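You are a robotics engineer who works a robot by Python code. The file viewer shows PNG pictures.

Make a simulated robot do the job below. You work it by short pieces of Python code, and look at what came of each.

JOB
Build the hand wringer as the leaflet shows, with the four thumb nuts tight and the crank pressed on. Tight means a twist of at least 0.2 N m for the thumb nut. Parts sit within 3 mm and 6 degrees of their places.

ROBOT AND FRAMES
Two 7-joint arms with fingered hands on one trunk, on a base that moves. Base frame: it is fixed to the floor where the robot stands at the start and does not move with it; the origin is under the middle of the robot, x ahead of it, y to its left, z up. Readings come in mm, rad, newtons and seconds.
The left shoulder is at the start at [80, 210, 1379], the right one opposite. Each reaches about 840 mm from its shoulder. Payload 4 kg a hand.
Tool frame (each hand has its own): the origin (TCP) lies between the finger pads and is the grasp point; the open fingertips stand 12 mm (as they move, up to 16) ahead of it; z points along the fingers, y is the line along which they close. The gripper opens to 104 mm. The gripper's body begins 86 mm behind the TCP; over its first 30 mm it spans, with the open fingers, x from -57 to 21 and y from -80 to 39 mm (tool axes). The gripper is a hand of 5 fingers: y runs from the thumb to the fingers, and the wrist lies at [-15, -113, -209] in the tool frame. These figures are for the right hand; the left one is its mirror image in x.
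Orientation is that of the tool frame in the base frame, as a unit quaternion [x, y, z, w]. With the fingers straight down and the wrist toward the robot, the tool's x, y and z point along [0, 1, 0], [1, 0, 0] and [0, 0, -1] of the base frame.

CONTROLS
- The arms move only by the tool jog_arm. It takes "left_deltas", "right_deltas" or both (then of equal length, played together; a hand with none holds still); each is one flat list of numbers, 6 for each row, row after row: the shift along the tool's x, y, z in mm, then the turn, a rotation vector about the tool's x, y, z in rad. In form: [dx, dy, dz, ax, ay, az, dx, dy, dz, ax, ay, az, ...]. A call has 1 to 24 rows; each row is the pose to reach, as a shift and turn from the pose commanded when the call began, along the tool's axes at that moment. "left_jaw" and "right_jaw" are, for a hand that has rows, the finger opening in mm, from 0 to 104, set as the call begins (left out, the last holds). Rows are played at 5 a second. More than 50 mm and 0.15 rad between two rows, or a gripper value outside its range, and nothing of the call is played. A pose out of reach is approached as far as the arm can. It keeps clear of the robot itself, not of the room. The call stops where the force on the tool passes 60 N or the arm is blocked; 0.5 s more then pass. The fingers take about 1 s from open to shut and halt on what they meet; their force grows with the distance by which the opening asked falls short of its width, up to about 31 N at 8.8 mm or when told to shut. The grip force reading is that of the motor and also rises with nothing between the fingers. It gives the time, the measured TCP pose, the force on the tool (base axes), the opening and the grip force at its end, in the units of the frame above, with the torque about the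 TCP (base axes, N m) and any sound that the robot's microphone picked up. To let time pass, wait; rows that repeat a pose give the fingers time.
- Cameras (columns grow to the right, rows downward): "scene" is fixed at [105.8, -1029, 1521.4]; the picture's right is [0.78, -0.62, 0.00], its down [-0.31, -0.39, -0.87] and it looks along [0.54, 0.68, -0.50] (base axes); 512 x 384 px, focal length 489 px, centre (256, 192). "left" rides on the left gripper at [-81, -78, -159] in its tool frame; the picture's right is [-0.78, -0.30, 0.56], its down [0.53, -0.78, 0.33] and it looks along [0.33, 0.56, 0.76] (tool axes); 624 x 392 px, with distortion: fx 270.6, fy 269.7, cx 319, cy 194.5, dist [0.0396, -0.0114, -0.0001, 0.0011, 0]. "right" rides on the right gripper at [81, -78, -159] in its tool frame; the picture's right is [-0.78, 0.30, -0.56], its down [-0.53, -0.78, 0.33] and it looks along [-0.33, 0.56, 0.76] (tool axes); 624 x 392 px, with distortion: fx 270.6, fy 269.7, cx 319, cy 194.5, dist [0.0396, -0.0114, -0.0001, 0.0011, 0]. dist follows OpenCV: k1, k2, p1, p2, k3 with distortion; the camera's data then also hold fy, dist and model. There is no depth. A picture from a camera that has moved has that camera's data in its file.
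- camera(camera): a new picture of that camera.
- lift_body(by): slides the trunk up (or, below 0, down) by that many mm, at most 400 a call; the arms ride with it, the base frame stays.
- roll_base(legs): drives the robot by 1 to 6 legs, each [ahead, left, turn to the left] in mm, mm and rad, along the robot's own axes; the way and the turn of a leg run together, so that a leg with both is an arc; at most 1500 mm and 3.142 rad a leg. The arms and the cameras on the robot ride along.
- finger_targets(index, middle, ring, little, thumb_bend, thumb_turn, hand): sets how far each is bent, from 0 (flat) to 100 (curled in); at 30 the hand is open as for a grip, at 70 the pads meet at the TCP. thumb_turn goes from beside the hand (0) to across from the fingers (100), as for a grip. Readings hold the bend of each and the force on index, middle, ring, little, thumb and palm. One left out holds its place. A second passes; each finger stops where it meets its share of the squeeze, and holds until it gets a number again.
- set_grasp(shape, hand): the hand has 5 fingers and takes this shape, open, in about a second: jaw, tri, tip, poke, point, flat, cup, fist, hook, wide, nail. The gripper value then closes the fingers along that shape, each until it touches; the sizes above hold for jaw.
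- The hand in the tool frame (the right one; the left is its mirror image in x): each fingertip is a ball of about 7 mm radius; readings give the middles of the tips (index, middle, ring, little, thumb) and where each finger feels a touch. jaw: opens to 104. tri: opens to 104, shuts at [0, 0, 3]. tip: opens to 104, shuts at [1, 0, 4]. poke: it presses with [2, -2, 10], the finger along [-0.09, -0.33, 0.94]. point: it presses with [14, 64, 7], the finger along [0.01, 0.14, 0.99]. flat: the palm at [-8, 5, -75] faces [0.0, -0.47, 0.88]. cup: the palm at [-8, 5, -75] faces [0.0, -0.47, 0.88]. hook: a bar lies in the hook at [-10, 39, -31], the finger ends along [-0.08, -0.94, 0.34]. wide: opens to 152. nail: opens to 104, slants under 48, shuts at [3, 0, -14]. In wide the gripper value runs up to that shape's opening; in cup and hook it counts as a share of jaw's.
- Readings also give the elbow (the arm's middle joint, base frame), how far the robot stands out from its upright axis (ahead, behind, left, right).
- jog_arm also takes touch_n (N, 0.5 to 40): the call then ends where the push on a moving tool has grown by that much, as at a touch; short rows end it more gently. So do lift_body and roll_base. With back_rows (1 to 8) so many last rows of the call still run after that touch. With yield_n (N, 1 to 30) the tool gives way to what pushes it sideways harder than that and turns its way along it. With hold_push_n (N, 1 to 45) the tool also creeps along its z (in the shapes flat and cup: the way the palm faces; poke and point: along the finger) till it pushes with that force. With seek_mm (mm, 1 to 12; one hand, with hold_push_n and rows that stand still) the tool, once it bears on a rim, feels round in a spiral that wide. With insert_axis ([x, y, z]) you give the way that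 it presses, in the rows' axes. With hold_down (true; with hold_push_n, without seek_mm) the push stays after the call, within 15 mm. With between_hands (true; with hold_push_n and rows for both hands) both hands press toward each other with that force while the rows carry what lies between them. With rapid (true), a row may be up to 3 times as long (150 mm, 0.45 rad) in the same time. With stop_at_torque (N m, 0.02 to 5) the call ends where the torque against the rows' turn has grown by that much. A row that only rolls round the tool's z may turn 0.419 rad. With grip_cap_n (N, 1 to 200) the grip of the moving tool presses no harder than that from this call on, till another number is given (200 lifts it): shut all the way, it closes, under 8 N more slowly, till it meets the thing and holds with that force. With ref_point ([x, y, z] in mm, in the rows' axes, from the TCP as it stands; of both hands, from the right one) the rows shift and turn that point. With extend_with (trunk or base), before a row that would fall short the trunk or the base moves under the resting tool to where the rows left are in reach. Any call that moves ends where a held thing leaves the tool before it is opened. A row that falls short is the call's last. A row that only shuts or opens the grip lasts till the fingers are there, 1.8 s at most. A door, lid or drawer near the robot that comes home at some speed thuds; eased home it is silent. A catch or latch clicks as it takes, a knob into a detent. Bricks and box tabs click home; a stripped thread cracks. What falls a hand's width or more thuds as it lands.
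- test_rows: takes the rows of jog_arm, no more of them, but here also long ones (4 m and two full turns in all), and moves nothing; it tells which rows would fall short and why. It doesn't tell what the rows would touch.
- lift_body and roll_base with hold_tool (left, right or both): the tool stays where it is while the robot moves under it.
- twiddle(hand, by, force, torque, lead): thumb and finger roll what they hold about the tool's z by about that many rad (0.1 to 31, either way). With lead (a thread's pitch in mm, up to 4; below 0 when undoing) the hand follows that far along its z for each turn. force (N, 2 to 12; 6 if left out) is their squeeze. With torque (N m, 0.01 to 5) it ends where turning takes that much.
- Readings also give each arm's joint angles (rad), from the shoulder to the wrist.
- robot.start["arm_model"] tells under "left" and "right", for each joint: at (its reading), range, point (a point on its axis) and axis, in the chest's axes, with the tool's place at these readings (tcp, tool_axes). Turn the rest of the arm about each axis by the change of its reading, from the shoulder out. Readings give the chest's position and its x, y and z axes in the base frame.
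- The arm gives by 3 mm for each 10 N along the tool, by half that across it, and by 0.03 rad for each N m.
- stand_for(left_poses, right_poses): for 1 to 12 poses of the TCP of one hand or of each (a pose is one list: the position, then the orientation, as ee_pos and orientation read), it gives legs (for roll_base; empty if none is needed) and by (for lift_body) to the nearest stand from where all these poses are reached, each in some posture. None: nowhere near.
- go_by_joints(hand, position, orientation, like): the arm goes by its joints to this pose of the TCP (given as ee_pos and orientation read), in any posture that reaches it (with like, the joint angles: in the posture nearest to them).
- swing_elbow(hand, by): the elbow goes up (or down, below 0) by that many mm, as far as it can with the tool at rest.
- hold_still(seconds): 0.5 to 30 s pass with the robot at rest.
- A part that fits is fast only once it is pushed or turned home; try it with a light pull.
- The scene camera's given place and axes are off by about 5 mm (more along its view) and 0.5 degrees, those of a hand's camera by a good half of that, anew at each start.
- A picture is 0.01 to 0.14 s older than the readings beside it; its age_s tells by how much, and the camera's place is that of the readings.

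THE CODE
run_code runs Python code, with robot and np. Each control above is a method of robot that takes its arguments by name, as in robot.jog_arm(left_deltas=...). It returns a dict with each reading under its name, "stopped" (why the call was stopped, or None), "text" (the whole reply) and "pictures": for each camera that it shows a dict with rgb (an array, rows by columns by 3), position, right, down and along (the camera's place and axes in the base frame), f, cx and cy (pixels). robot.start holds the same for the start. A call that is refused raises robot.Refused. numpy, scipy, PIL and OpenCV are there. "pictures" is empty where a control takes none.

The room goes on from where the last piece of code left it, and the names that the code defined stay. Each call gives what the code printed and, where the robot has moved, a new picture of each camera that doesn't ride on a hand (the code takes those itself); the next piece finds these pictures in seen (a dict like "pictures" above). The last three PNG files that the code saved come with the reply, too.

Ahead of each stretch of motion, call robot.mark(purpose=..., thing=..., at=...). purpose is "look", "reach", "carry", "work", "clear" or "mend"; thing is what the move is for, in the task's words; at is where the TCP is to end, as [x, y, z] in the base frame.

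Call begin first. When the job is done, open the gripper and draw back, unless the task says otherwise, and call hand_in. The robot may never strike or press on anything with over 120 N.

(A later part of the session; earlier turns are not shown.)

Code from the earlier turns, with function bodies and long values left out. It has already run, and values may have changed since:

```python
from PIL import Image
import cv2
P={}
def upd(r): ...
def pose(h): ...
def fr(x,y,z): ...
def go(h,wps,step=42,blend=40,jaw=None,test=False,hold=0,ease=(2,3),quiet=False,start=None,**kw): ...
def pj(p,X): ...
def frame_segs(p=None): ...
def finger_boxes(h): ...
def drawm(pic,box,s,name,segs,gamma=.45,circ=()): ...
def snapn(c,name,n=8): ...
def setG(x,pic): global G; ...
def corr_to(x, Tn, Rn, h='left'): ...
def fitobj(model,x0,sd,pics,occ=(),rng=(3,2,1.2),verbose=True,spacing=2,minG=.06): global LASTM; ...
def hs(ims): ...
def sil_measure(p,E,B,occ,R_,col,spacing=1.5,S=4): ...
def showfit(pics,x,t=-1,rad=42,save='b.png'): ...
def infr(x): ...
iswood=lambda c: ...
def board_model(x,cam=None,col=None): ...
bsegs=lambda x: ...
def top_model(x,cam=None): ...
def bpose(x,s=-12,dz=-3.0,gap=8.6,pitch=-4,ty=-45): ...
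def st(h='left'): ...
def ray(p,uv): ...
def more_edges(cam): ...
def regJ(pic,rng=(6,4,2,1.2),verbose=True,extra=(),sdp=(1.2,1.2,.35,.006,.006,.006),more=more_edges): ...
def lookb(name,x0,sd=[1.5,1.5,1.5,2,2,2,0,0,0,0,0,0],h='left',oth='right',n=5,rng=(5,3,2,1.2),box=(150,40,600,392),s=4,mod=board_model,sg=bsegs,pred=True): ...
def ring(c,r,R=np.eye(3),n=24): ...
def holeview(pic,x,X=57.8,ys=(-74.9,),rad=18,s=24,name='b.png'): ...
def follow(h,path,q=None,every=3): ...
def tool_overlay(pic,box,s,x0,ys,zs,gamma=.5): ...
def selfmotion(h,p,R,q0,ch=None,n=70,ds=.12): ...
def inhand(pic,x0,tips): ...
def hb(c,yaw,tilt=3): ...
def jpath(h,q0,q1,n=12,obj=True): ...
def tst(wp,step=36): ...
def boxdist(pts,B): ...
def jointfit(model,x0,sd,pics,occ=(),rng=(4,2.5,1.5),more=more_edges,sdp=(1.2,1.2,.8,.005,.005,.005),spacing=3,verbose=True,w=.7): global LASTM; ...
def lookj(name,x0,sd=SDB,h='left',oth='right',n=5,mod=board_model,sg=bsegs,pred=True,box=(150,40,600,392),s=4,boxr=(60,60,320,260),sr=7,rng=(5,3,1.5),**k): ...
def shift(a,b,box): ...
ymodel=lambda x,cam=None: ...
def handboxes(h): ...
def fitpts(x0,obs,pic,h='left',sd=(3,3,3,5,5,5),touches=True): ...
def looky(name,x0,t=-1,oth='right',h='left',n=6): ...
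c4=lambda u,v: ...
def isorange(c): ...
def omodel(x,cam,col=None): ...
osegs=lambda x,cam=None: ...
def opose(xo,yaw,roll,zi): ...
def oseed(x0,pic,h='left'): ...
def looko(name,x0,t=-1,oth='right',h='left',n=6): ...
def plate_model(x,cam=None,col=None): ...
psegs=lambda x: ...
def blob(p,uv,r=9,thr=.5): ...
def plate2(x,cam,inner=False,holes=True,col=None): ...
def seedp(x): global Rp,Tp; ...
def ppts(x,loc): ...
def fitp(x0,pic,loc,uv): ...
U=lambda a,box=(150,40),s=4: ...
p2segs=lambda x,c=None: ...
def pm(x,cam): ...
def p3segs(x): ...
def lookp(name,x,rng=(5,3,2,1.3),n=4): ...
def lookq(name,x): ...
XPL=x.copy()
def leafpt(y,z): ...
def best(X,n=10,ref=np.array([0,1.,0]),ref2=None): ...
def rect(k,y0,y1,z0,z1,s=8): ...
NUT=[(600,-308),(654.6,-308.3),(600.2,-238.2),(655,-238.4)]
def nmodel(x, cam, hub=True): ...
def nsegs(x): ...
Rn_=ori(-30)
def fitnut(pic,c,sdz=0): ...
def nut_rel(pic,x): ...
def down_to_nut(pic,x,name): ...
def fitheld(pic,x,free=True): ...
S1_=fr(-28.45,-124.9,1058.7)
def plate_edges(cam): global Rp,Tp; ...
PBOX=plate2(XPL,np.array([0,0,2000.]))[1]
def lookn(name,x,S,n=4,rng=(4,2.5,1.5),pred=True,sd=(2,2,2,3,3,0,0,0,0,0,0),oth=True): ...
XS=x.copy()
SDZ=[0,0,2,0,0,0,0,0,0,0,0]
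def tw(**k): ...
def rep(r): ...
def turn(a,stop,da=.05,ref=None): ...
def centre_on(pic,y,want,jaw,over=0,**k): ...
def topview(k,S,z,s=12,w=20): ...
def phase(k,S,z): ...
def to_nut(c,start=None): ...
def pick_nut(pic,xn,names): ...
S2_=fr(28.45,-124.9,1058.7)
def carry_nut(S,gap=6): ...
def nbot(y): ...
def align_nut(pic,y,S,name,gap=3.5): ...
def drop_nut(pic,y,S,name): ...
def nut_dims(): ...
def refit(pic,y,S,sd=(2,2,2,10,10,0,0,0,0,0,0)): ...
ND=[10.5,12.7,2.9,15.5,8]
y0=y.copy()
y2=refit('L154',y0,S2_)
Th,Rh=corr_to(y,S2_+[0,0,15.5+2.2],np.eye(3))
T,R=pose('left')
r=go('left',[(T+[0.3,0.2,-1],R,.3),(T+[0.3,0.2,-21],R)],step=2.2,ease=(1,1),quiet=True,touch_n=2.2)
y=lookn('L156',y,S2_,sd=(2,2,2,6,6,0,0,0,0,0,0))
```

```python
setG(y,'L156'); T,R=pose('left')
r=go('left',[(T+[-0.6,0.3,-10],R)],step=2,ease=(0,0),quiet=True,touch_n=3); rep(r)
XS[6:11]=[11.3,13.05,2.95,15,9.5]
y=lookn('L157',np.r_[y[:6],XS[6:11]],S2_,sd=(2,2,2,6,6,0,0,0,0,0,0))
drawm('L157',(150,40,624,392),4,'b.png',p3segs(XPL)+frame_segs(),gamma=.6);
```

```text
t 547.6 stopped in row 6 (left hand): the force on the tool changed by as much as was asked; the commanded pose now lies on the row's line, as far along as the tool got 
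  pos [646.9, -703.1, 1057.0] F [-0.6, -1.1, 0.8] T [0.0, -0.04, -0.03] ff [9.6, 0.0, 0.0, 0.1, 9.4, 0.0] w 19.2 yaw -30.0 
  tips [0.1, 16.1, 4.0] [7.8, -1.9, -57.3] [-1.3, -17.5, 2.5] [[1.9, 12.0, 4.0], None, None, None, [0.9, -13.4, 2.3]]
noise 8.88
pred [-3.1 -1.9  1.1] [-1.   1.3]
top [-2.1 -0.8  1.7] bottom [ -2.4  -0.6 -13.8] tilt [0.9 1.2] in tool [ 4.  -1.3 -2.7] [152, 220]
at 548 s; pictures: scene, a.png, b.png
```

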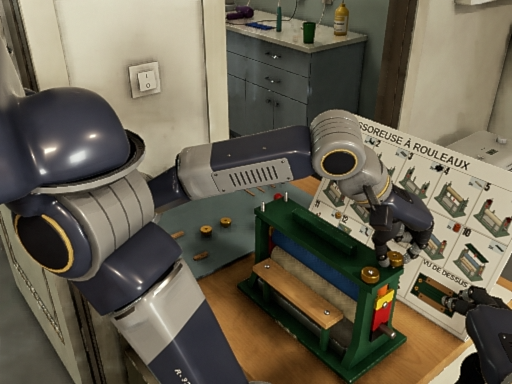

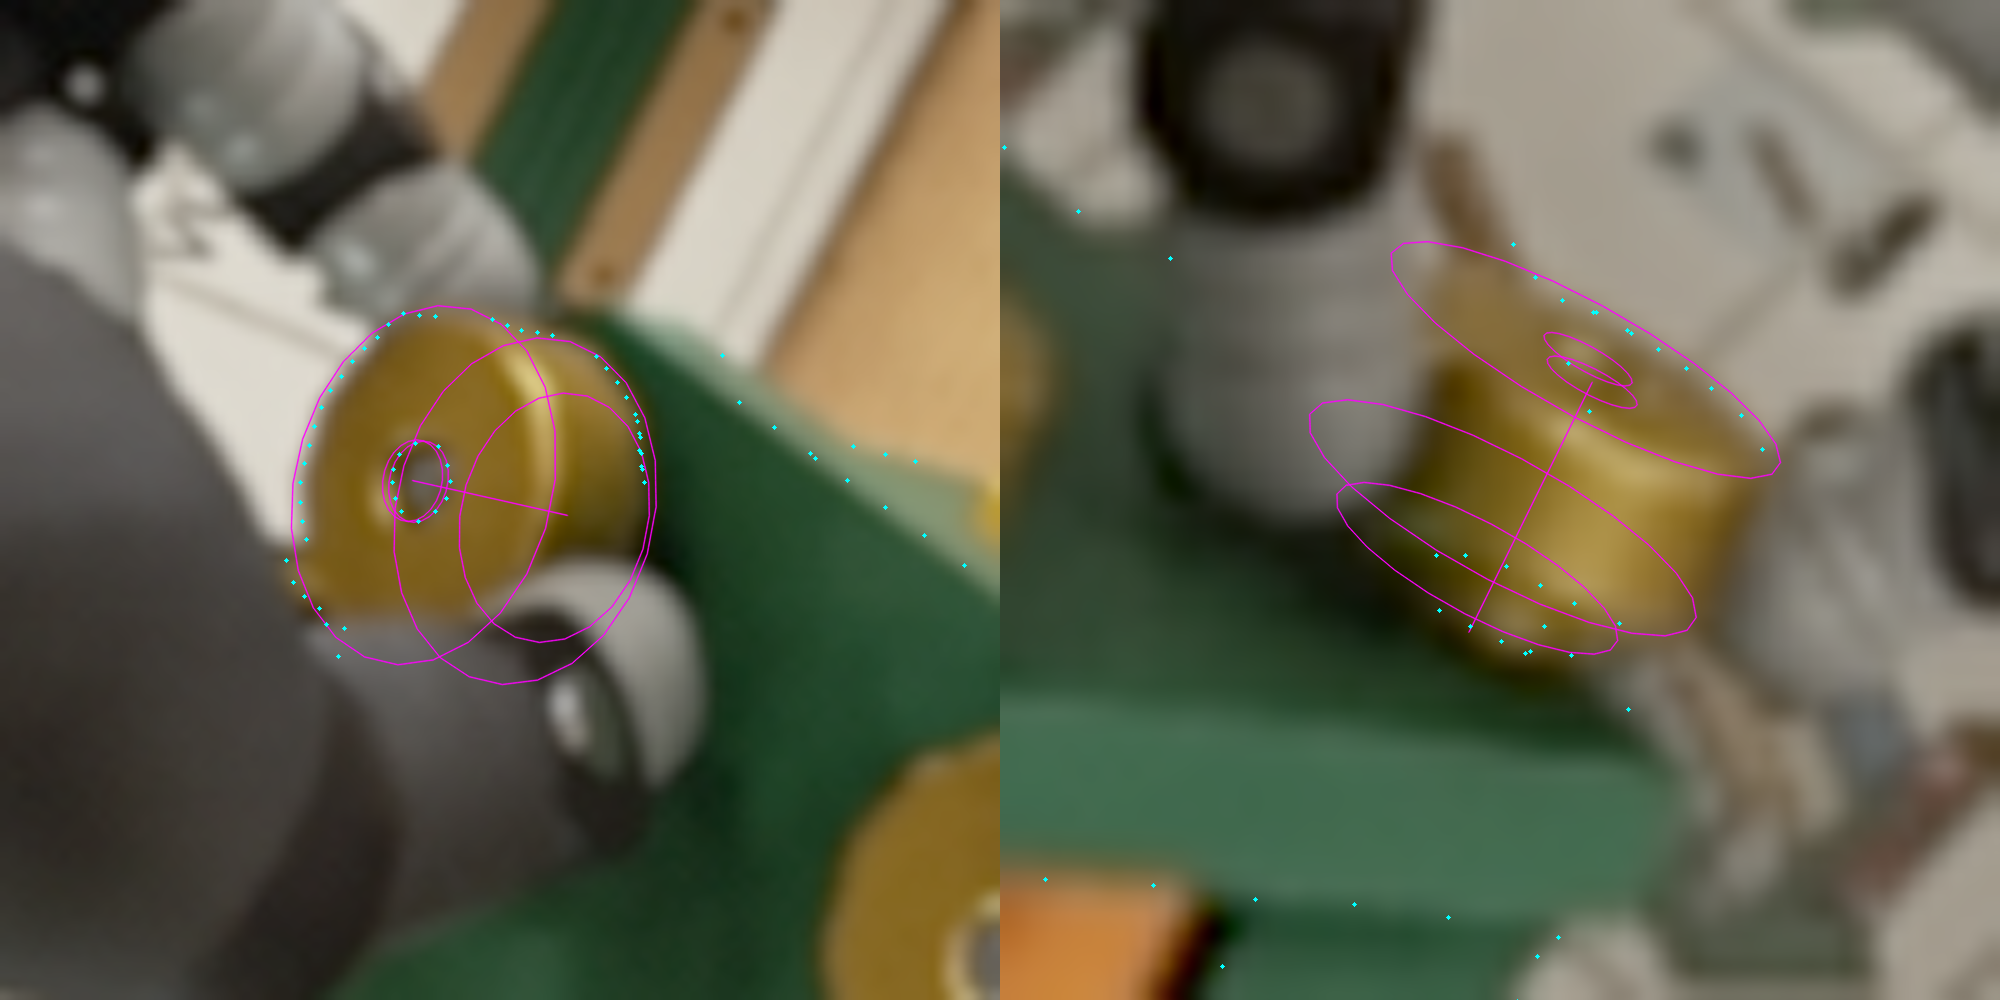

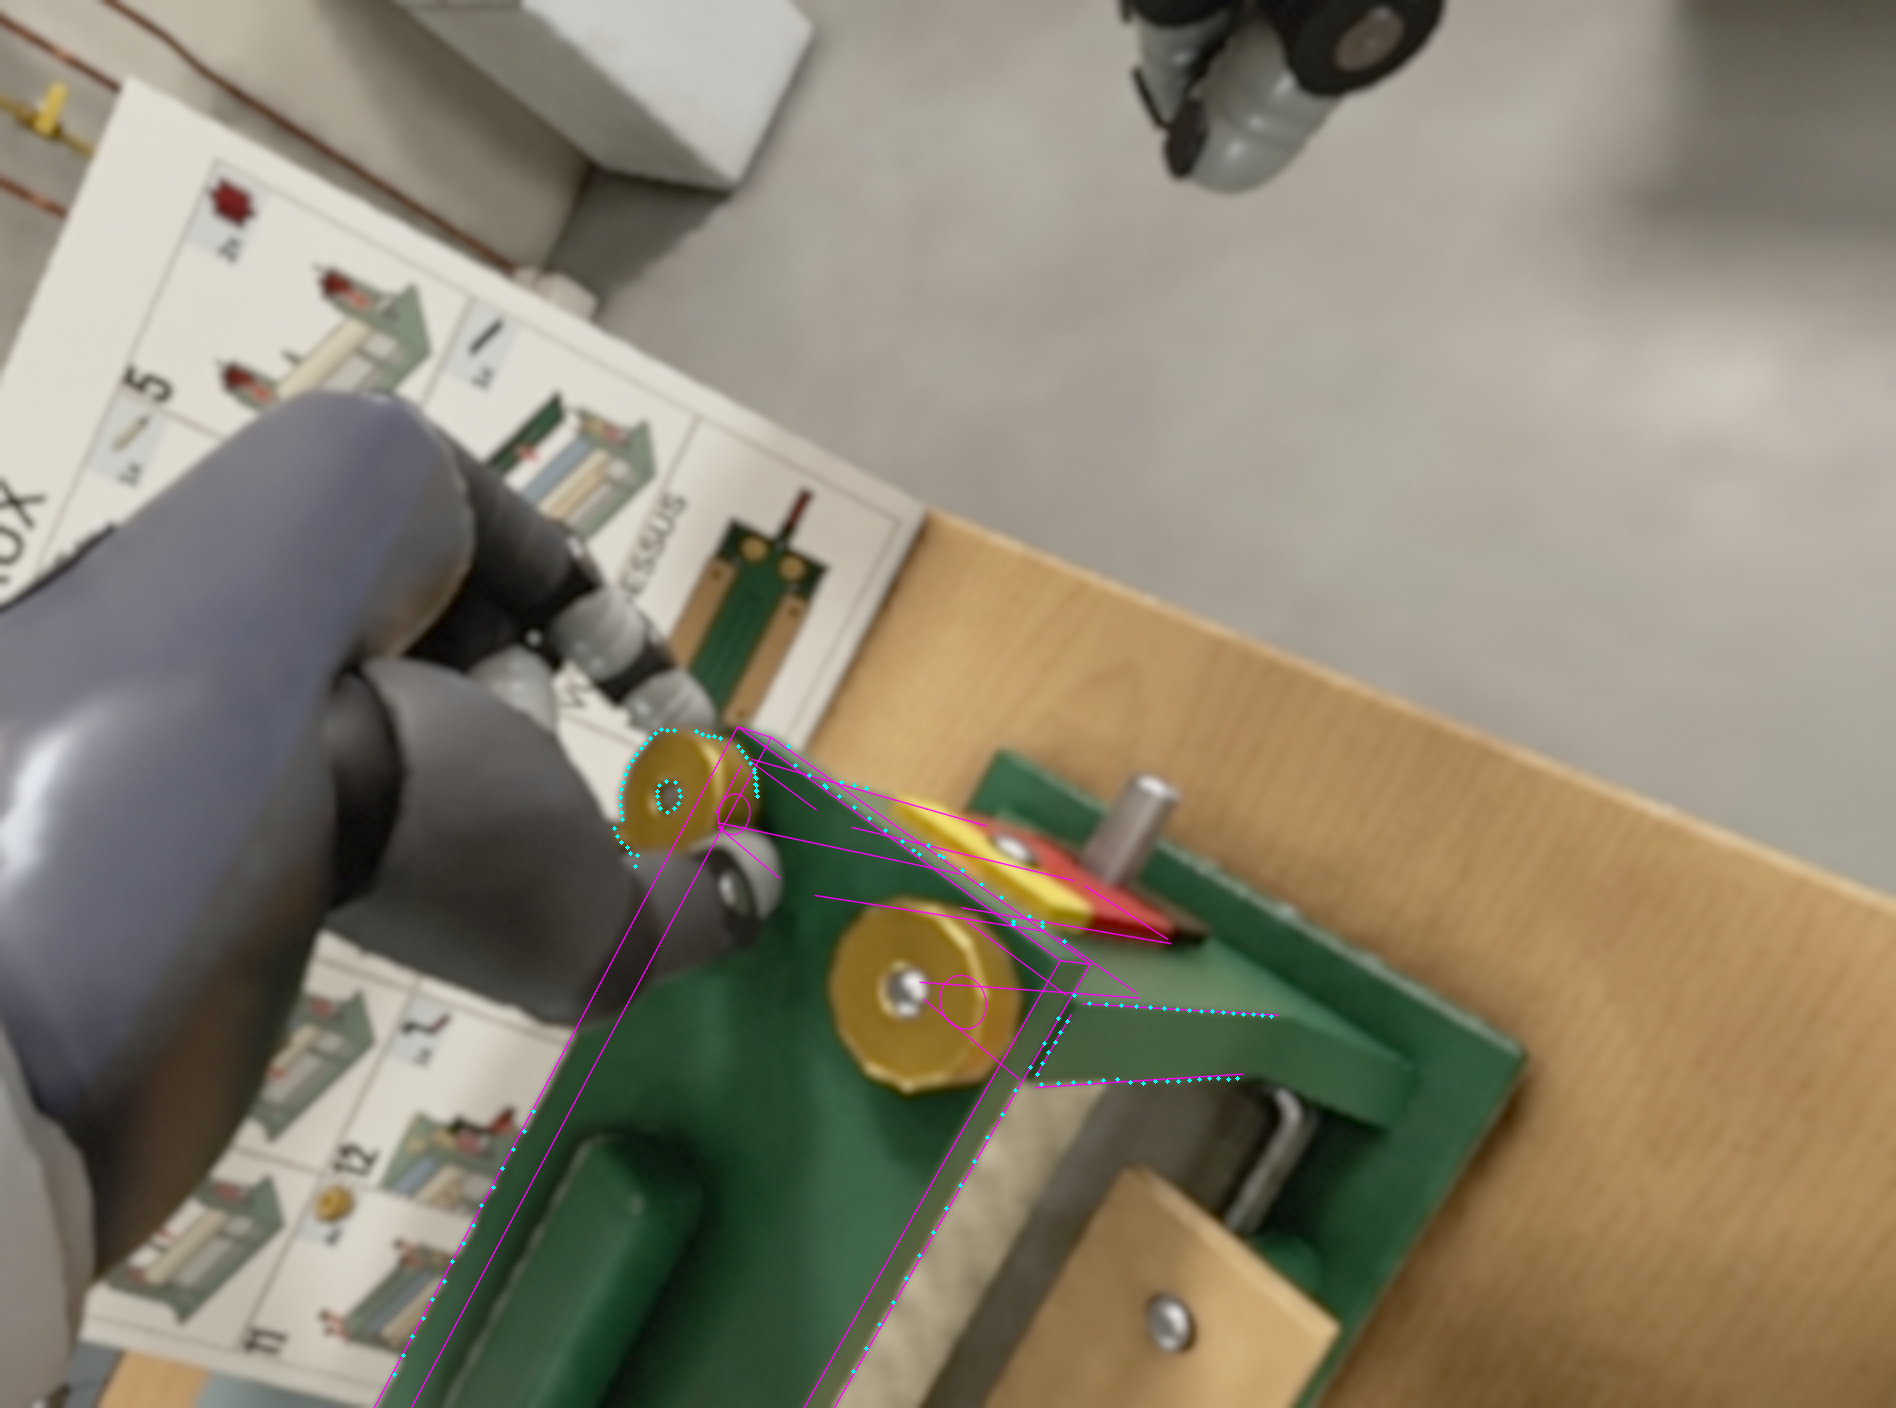

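```python
def recentre(pic,y,S,name,want=(0,-.7,-2.2),jaw=33,Rt=None):
    Rt=Rn_ if Rt is None else Rt; T,R=pose('left'); N=T+R@(nut_rel(pic,y)+[.4,.4,.8]); Th=N-Rt@np.array(want)
    r=go('left',[(Th,Rt)],step=3,ease=(2,1),jaw=jaw,quiet=True); rep(r)
    x=np.r_[S+[0,0,y[2]-S[2]-.5],0,0,0,XS[6:11]]; return lookn(name,x,S,pred=False,sd=SDZ)
robot.mark(purpose='work',thing='thumb nut',at=(S2_+[0,0,-4]).round().tolist())
y=recentre('L157',y,S2_,'L158')
```

```text
t 549.3 None 
  pos [649.6, -698.8, 1055.8] F [0.0, -0.4, 0.1] T [0.0, 0.02, 0.02] ff [0.0, 0.0, 0.1, 0.1, 0.0, 0.0] w 32.4 yaw -29.8 
  tips [-0.1, 24.1, 3.8] [8.9, -3.9, -47.0] [0.6, -24.7, 2.9] None
noise 3.48
top [0.  0.  0.3] bottom [  0.    0.  -15.2] tilt [0. 0.] in tool [-0.2  0.3  0. ] [156, 237]
at 549 s; pictures: scene, a.png
```

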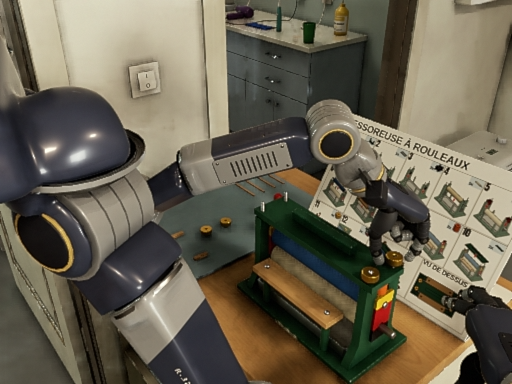

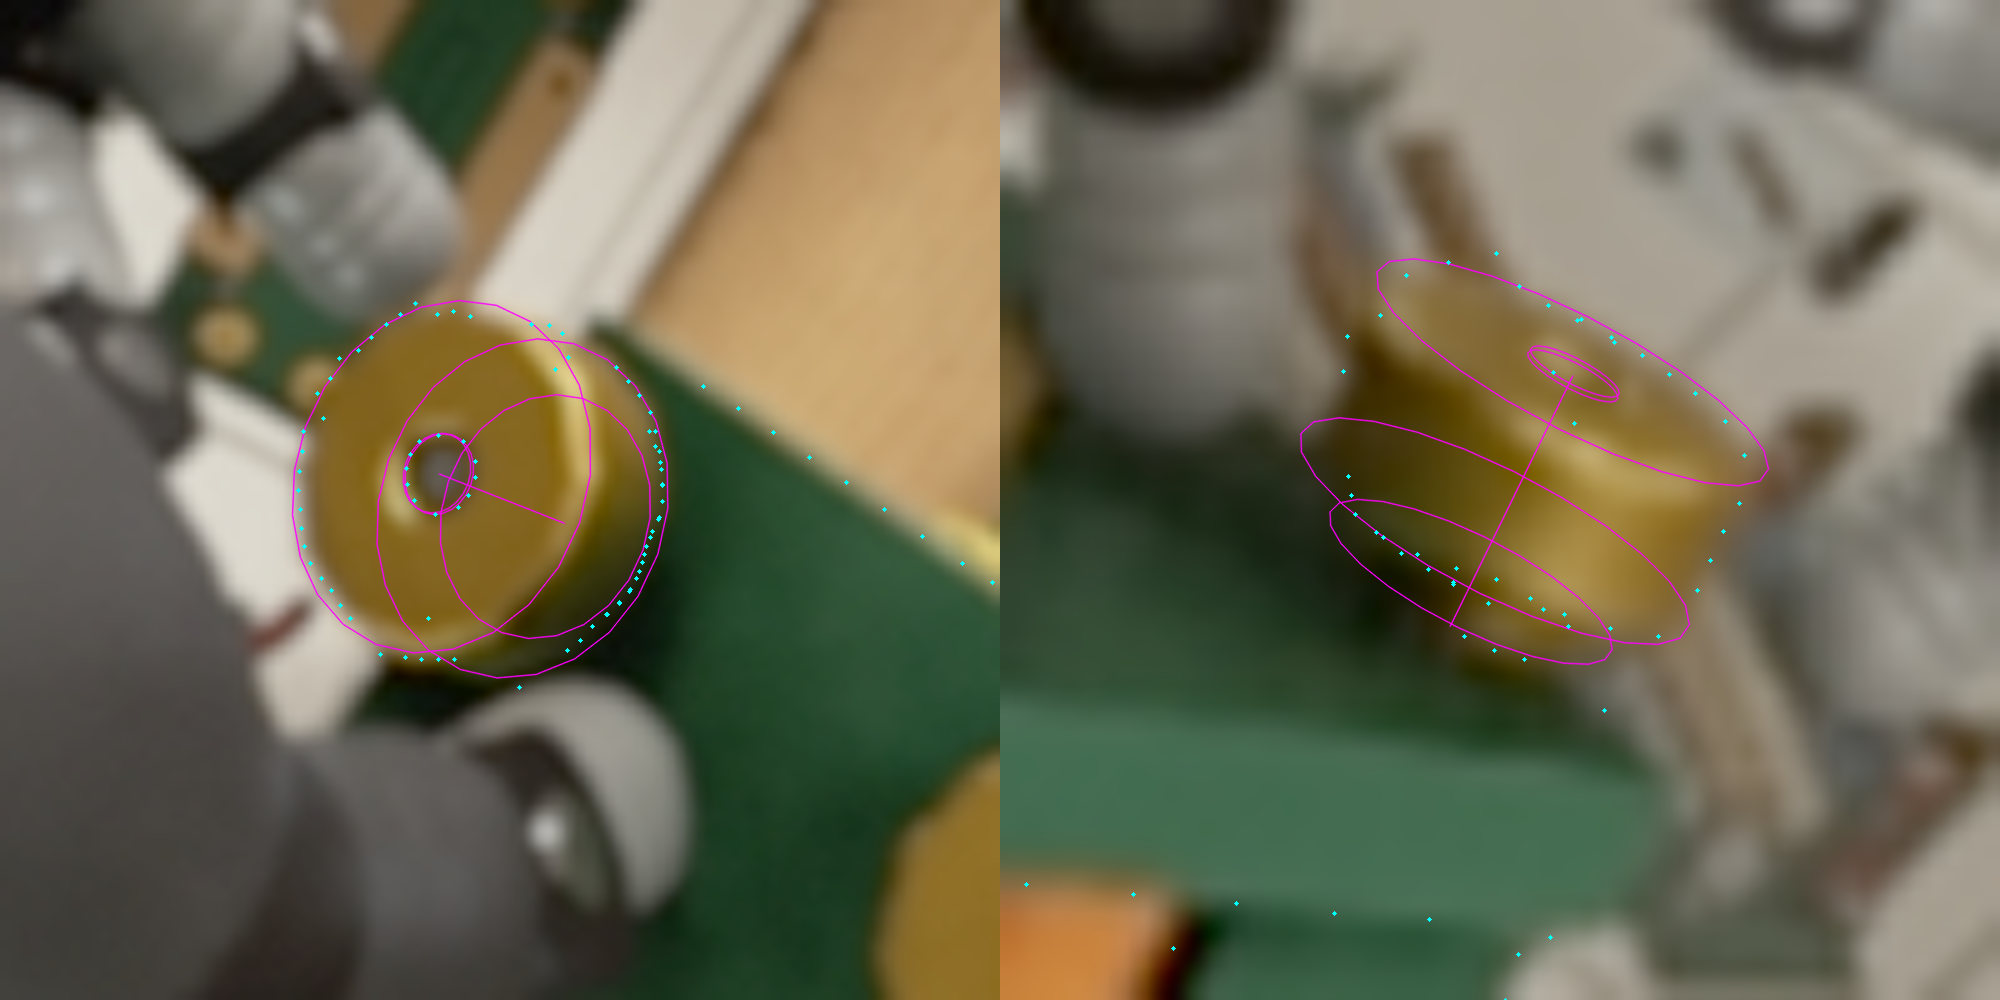

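```python
r=tw(by=19,force=8,torque=0.08,lead=1.0)
y=lookn('L159',y,S2_,pred=False,sd=SDZ,rng=(5,3,1.5))
```

```text
clock: 595.3
  left_ee_pos: [648.3, -699.0, 1054.4]
  left_orientation: [0.865, 0.501, 0.001, -0.003]
  left_ft_force: [0.1, 0.4, -0.6]
  left_mean force: [0.93, 0.19, 0.09]
  left_wrist_torque: [0.01, 0.0, 0.02]
  left_grip_width: 23.9
  left_gripper_force: 0.0
  left_bend: [60.0, 95.0, 98.0, 98.0, 64.0, 100.0]
  left_finger forces: [0.1, 0.0, 0.0, 0.0, 0.0, 0.0]
  left_fingertips: [[-7.1, 19.8, 3.3], [8.1, -2.6, -50.7], [23.9, -7.8, -59.1], [37.2, -6.5, -65.1], [7.5, -20.9, 3.2]]
  fingers rolled: 14.888
  strokes: 22
  stopped: the twist at the wrist rose to the torque asked for
stopped the twist at the wrist rose to the torque asked for
noise 5.31
noise 4.67
top [ 0.   0.  -2.2] bottom [  0.    0.  -17.7] tilt [0. 0.] in tool [0.1 0.8 0.1] [155, 231]
at 595 s; pictures: scene, a.png
```

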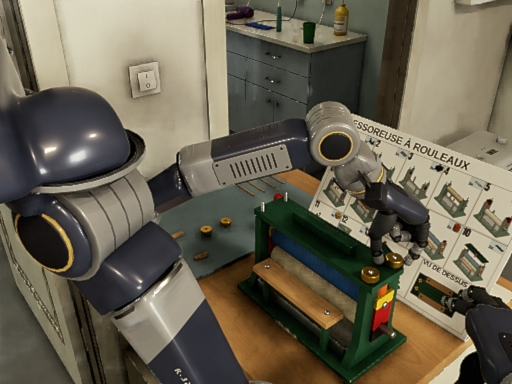

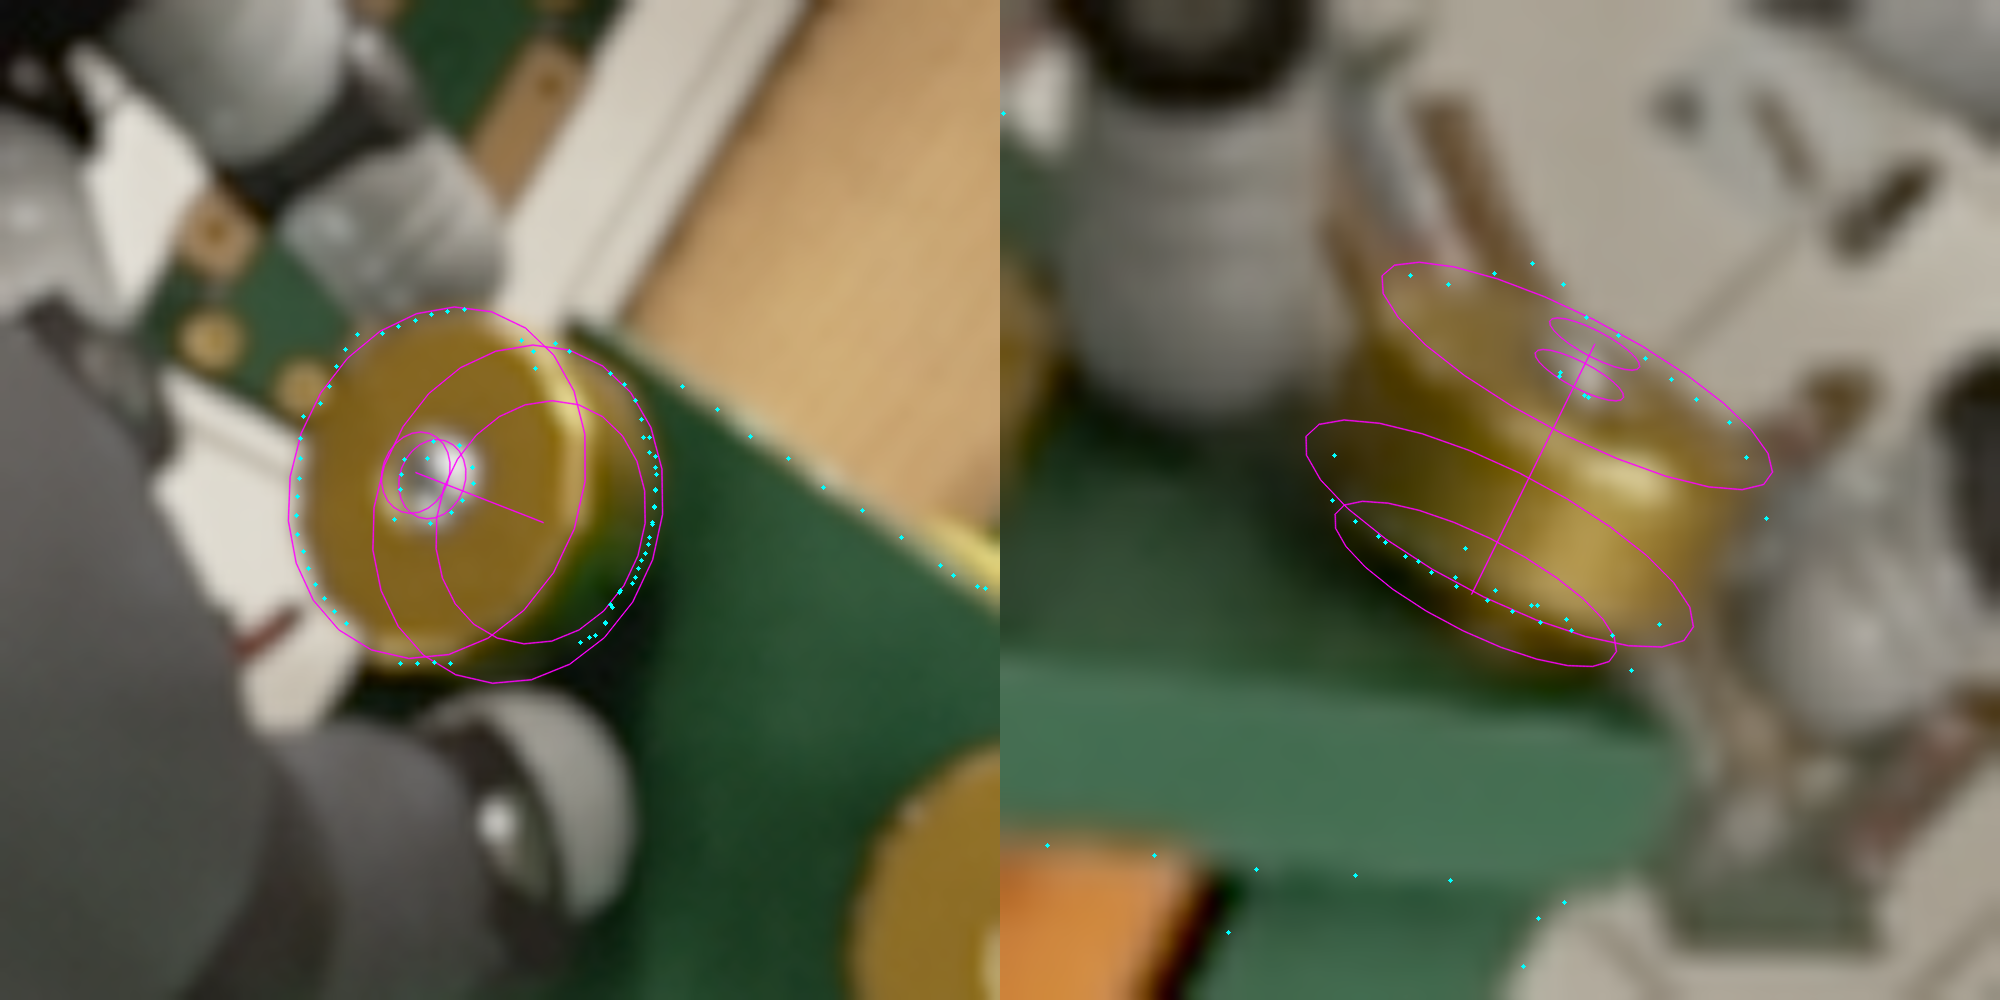

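```python
robot.mark(purpose='clear',thing='thumb nut',at=[648,-699,1102])
def to_nut(c,start=None,z=925):
    T,R=start or pose('left')
    wp=[(T+[0,0,48],R,22)]
    if T[1]<-500: wp+=[(np.array([(T[0]+c[0])/2,-430,1112.]),Rn_,40)]
    wp+=[(np.array([c[0],c[1]-40,1070.]),Rn_,60),(np.r_[c,z+40],Rn_,20),(np.r_[c,z],Rn_)]
    rr=tst(wp)
    if 'every row' not in rr['text']: return None
    robot.mark(purpose='reach',thing='thumb nut',at=[round(c[0]),round(c[1]),882])
    r=go('left',wp,step=36,ease=(5,5),start=(T,R),quiet=True,jaw=40); rep(r); return r
r=to_nut(NUT[3])
if r:
    snapn('left','L160',4); xn=fitnut('L160',NUT[3]); print(nut_rel('L160',xn).round(1))
    drawm('L160',(240,140,440,340),6,'b.png',nsegs(xn),gamma=.6)
def pick_nut(pic,xn,names):
    x=xn.copy(); x[:3]-=Rn_@np.array([0,-.7,0])
    y=down_to_nut(pic,x,names[0]); d=nut_rel(names[0],y)
    if abs(d[0])>4 or abs(d[1]+.7)>4 or abs(d[2]+1.3)>2.5: print('off'); return None
    if abs(d[0]+.2)>1.0: r=upd(robot.jog_arm(left_deltas=[float(d[0]+.2),0,0,0,0,0],left_jaw=33))
    r=upd(robot.jog_arm(left_deltas=[0]*6,left_jaw=0,grip_cap_n=10)); rep(r)
    snapn('left',names[1],4); y=fitnut(names[1],y[:2]); print('nut in tool',nut_rel(names[1],y).round(1)); setG(y,names[1])
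    drawm(names[1],(260,160,420,320),8,'a.png',nsegs(y),gamma=.6); return y
if r and np.abs(nut_rel('L160',xn)[:2]).max()<6: y=pick_nut('L160',xn,['L161','L162'])
```

```text
every row is in reach
t 600.1 None 
  pos [654.1, -240.1, 921.1] F [0.5, 0.3, -0.2] T [0.02, -0.03, -0.01] ff [0.0, 0.1, 0.0, 0.0, 0.0, 0.1] w 35.4 yaw -29.7 
  tips [0.7, 27.2, 3.8] [7.3, -4.2, -46.3] [-0.4, -27.4, 2.6] None
noise 4.64
fit [654.77, -238.51, 883.5, 0.0, 0.0, 0.0, 10.0, 12.9, 3.0, 15.5, 9.0] sd [0.11, 0.14] {'L160': 50}
[ 0.4  0.  37. ]
t 601.3 stopped: None
  left pos [656.7, -239.0, 883.0] F [-0.3, 0.5, 0.5] T [0.01, 0.01, -0.01] w 35.4 gf 0.0 ff [0.0, 0.1, 0.0, 0.0, 0.0, 0.0] elbow [326.8, -336.1, 1024.4]
[[0.2, 26.2, 3.9], [7.5, -4.3, -48.4], [24.8, -6.6, -56.0], [36.9, -7.8, -62.4], [-0.3, -27.1, 3.2]]
fit [655.33, -237.26, 883.5, 0.0, 0.0, 0.0, 10.0, 12.9, 3.0, 15.5, 9.0] sd [0.11, 0.11] {'L161': 66}
nut in tool [-0.2 -0.9  0.7]
t 602.6 None 
  pos [656.3, -238.9, 883.9] F [0.4, 0.2, 0.7] T [-0.02, -0.01, -0.03] ff [9.6, 0.0, 0.0, 0.0, 9.5, 0.0] w 21.1 yaw -30.4 
  tips [-0.5, 14.8, 4.3] [8.5, -3.8, -51.5] [0.1, -19.4, 2.7] [[-1.2, 10.8, 4.0], None, None, None, [-2.0, -14.4, 3.4]]
fit [653.47, -237.57, 883.5, 0.0, 0.0, 0.0, 10.0, 12.9, 3.0, 15.5, 9.0] sd [0.14, 0.13] {'L162': 43}
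nut in tool [-2.1 -2.9 -1.4]
at 603 s; pictures: scene, b.png, a.png
```

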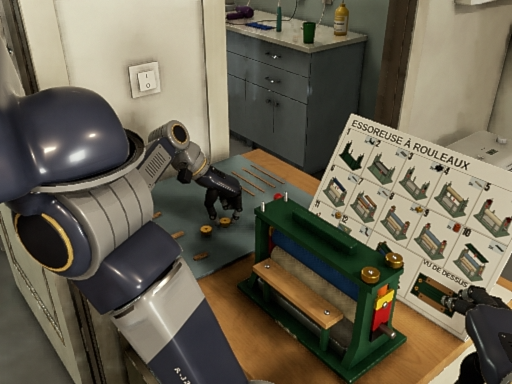

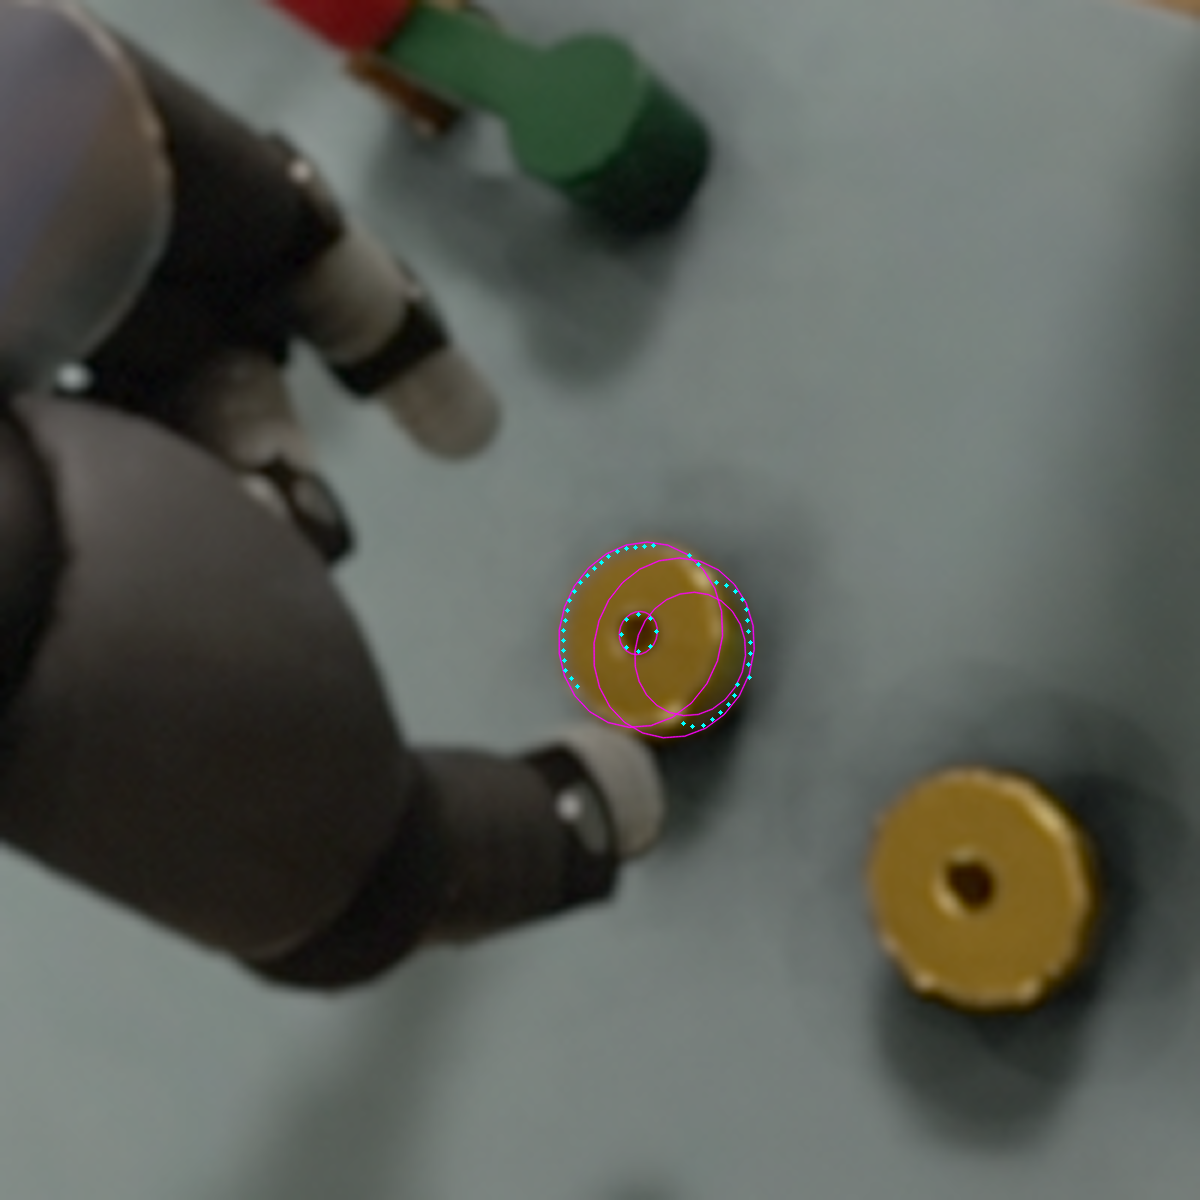

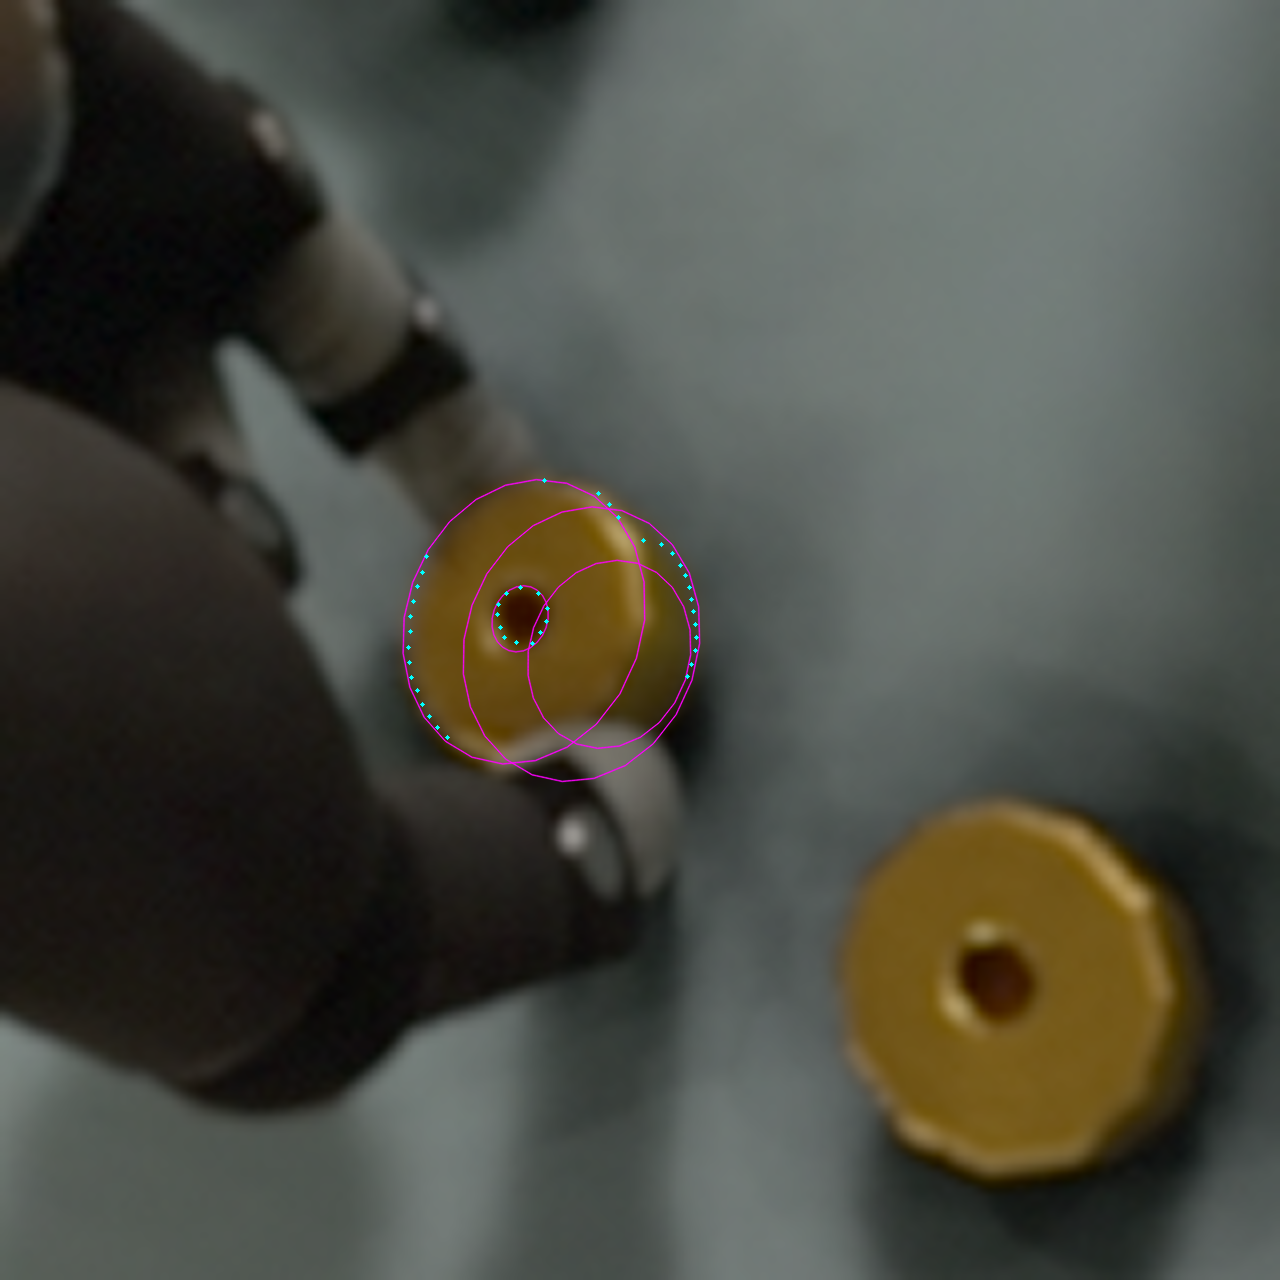

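```python
S3_=fr(28.45,124.9,1058.7); S4_=fr(-28.45,124.9,1058.7)
NBOX=[(S-[0,0,10],np.eye(3),np.array([12,12,9.])) for S in(S1_,S2_)]
r=carry_nut(S3_,gap=5)
if r:
    y[6:11]=XS[6:11]; y=lookn('L163',y,S3_); drawm('L163',(150,40,624,392),4,'b.png',p3segs(XPL)+frame_segs(),gamma=.6)
```

```text
every row is in reach
t 606.2 None 
  pos [653.3, -449.5, 1076.1] F [-0.2, -0.6, -0.2] T [0.02, -0.01, 0.0] ff [4.1, 0.0, 0.1, 0.0, 4.2, 0.0] w 19.8 yaw -29.8 
  tips [0.0, 16.1, 3.9] [7.9, -2.7, -55.4] [-1.0, -21.6, 3.0] [[-1.6, 11.8, 3.1], None, None, None, [-2.2, -14.6, 3.5]]
noise 3.8
noise 3.0
pred [-0.8  1.1 19.9] [ 0.  -0.2]
top [ 0.4  0.7 17.3] bottom [-0.3 -0.7  1.9] tilt [-5.1  2.5] in tool [-1.  -2.2  0.3] [207, 219]
at 606 s; pictures: scene, a.png, b.png
```

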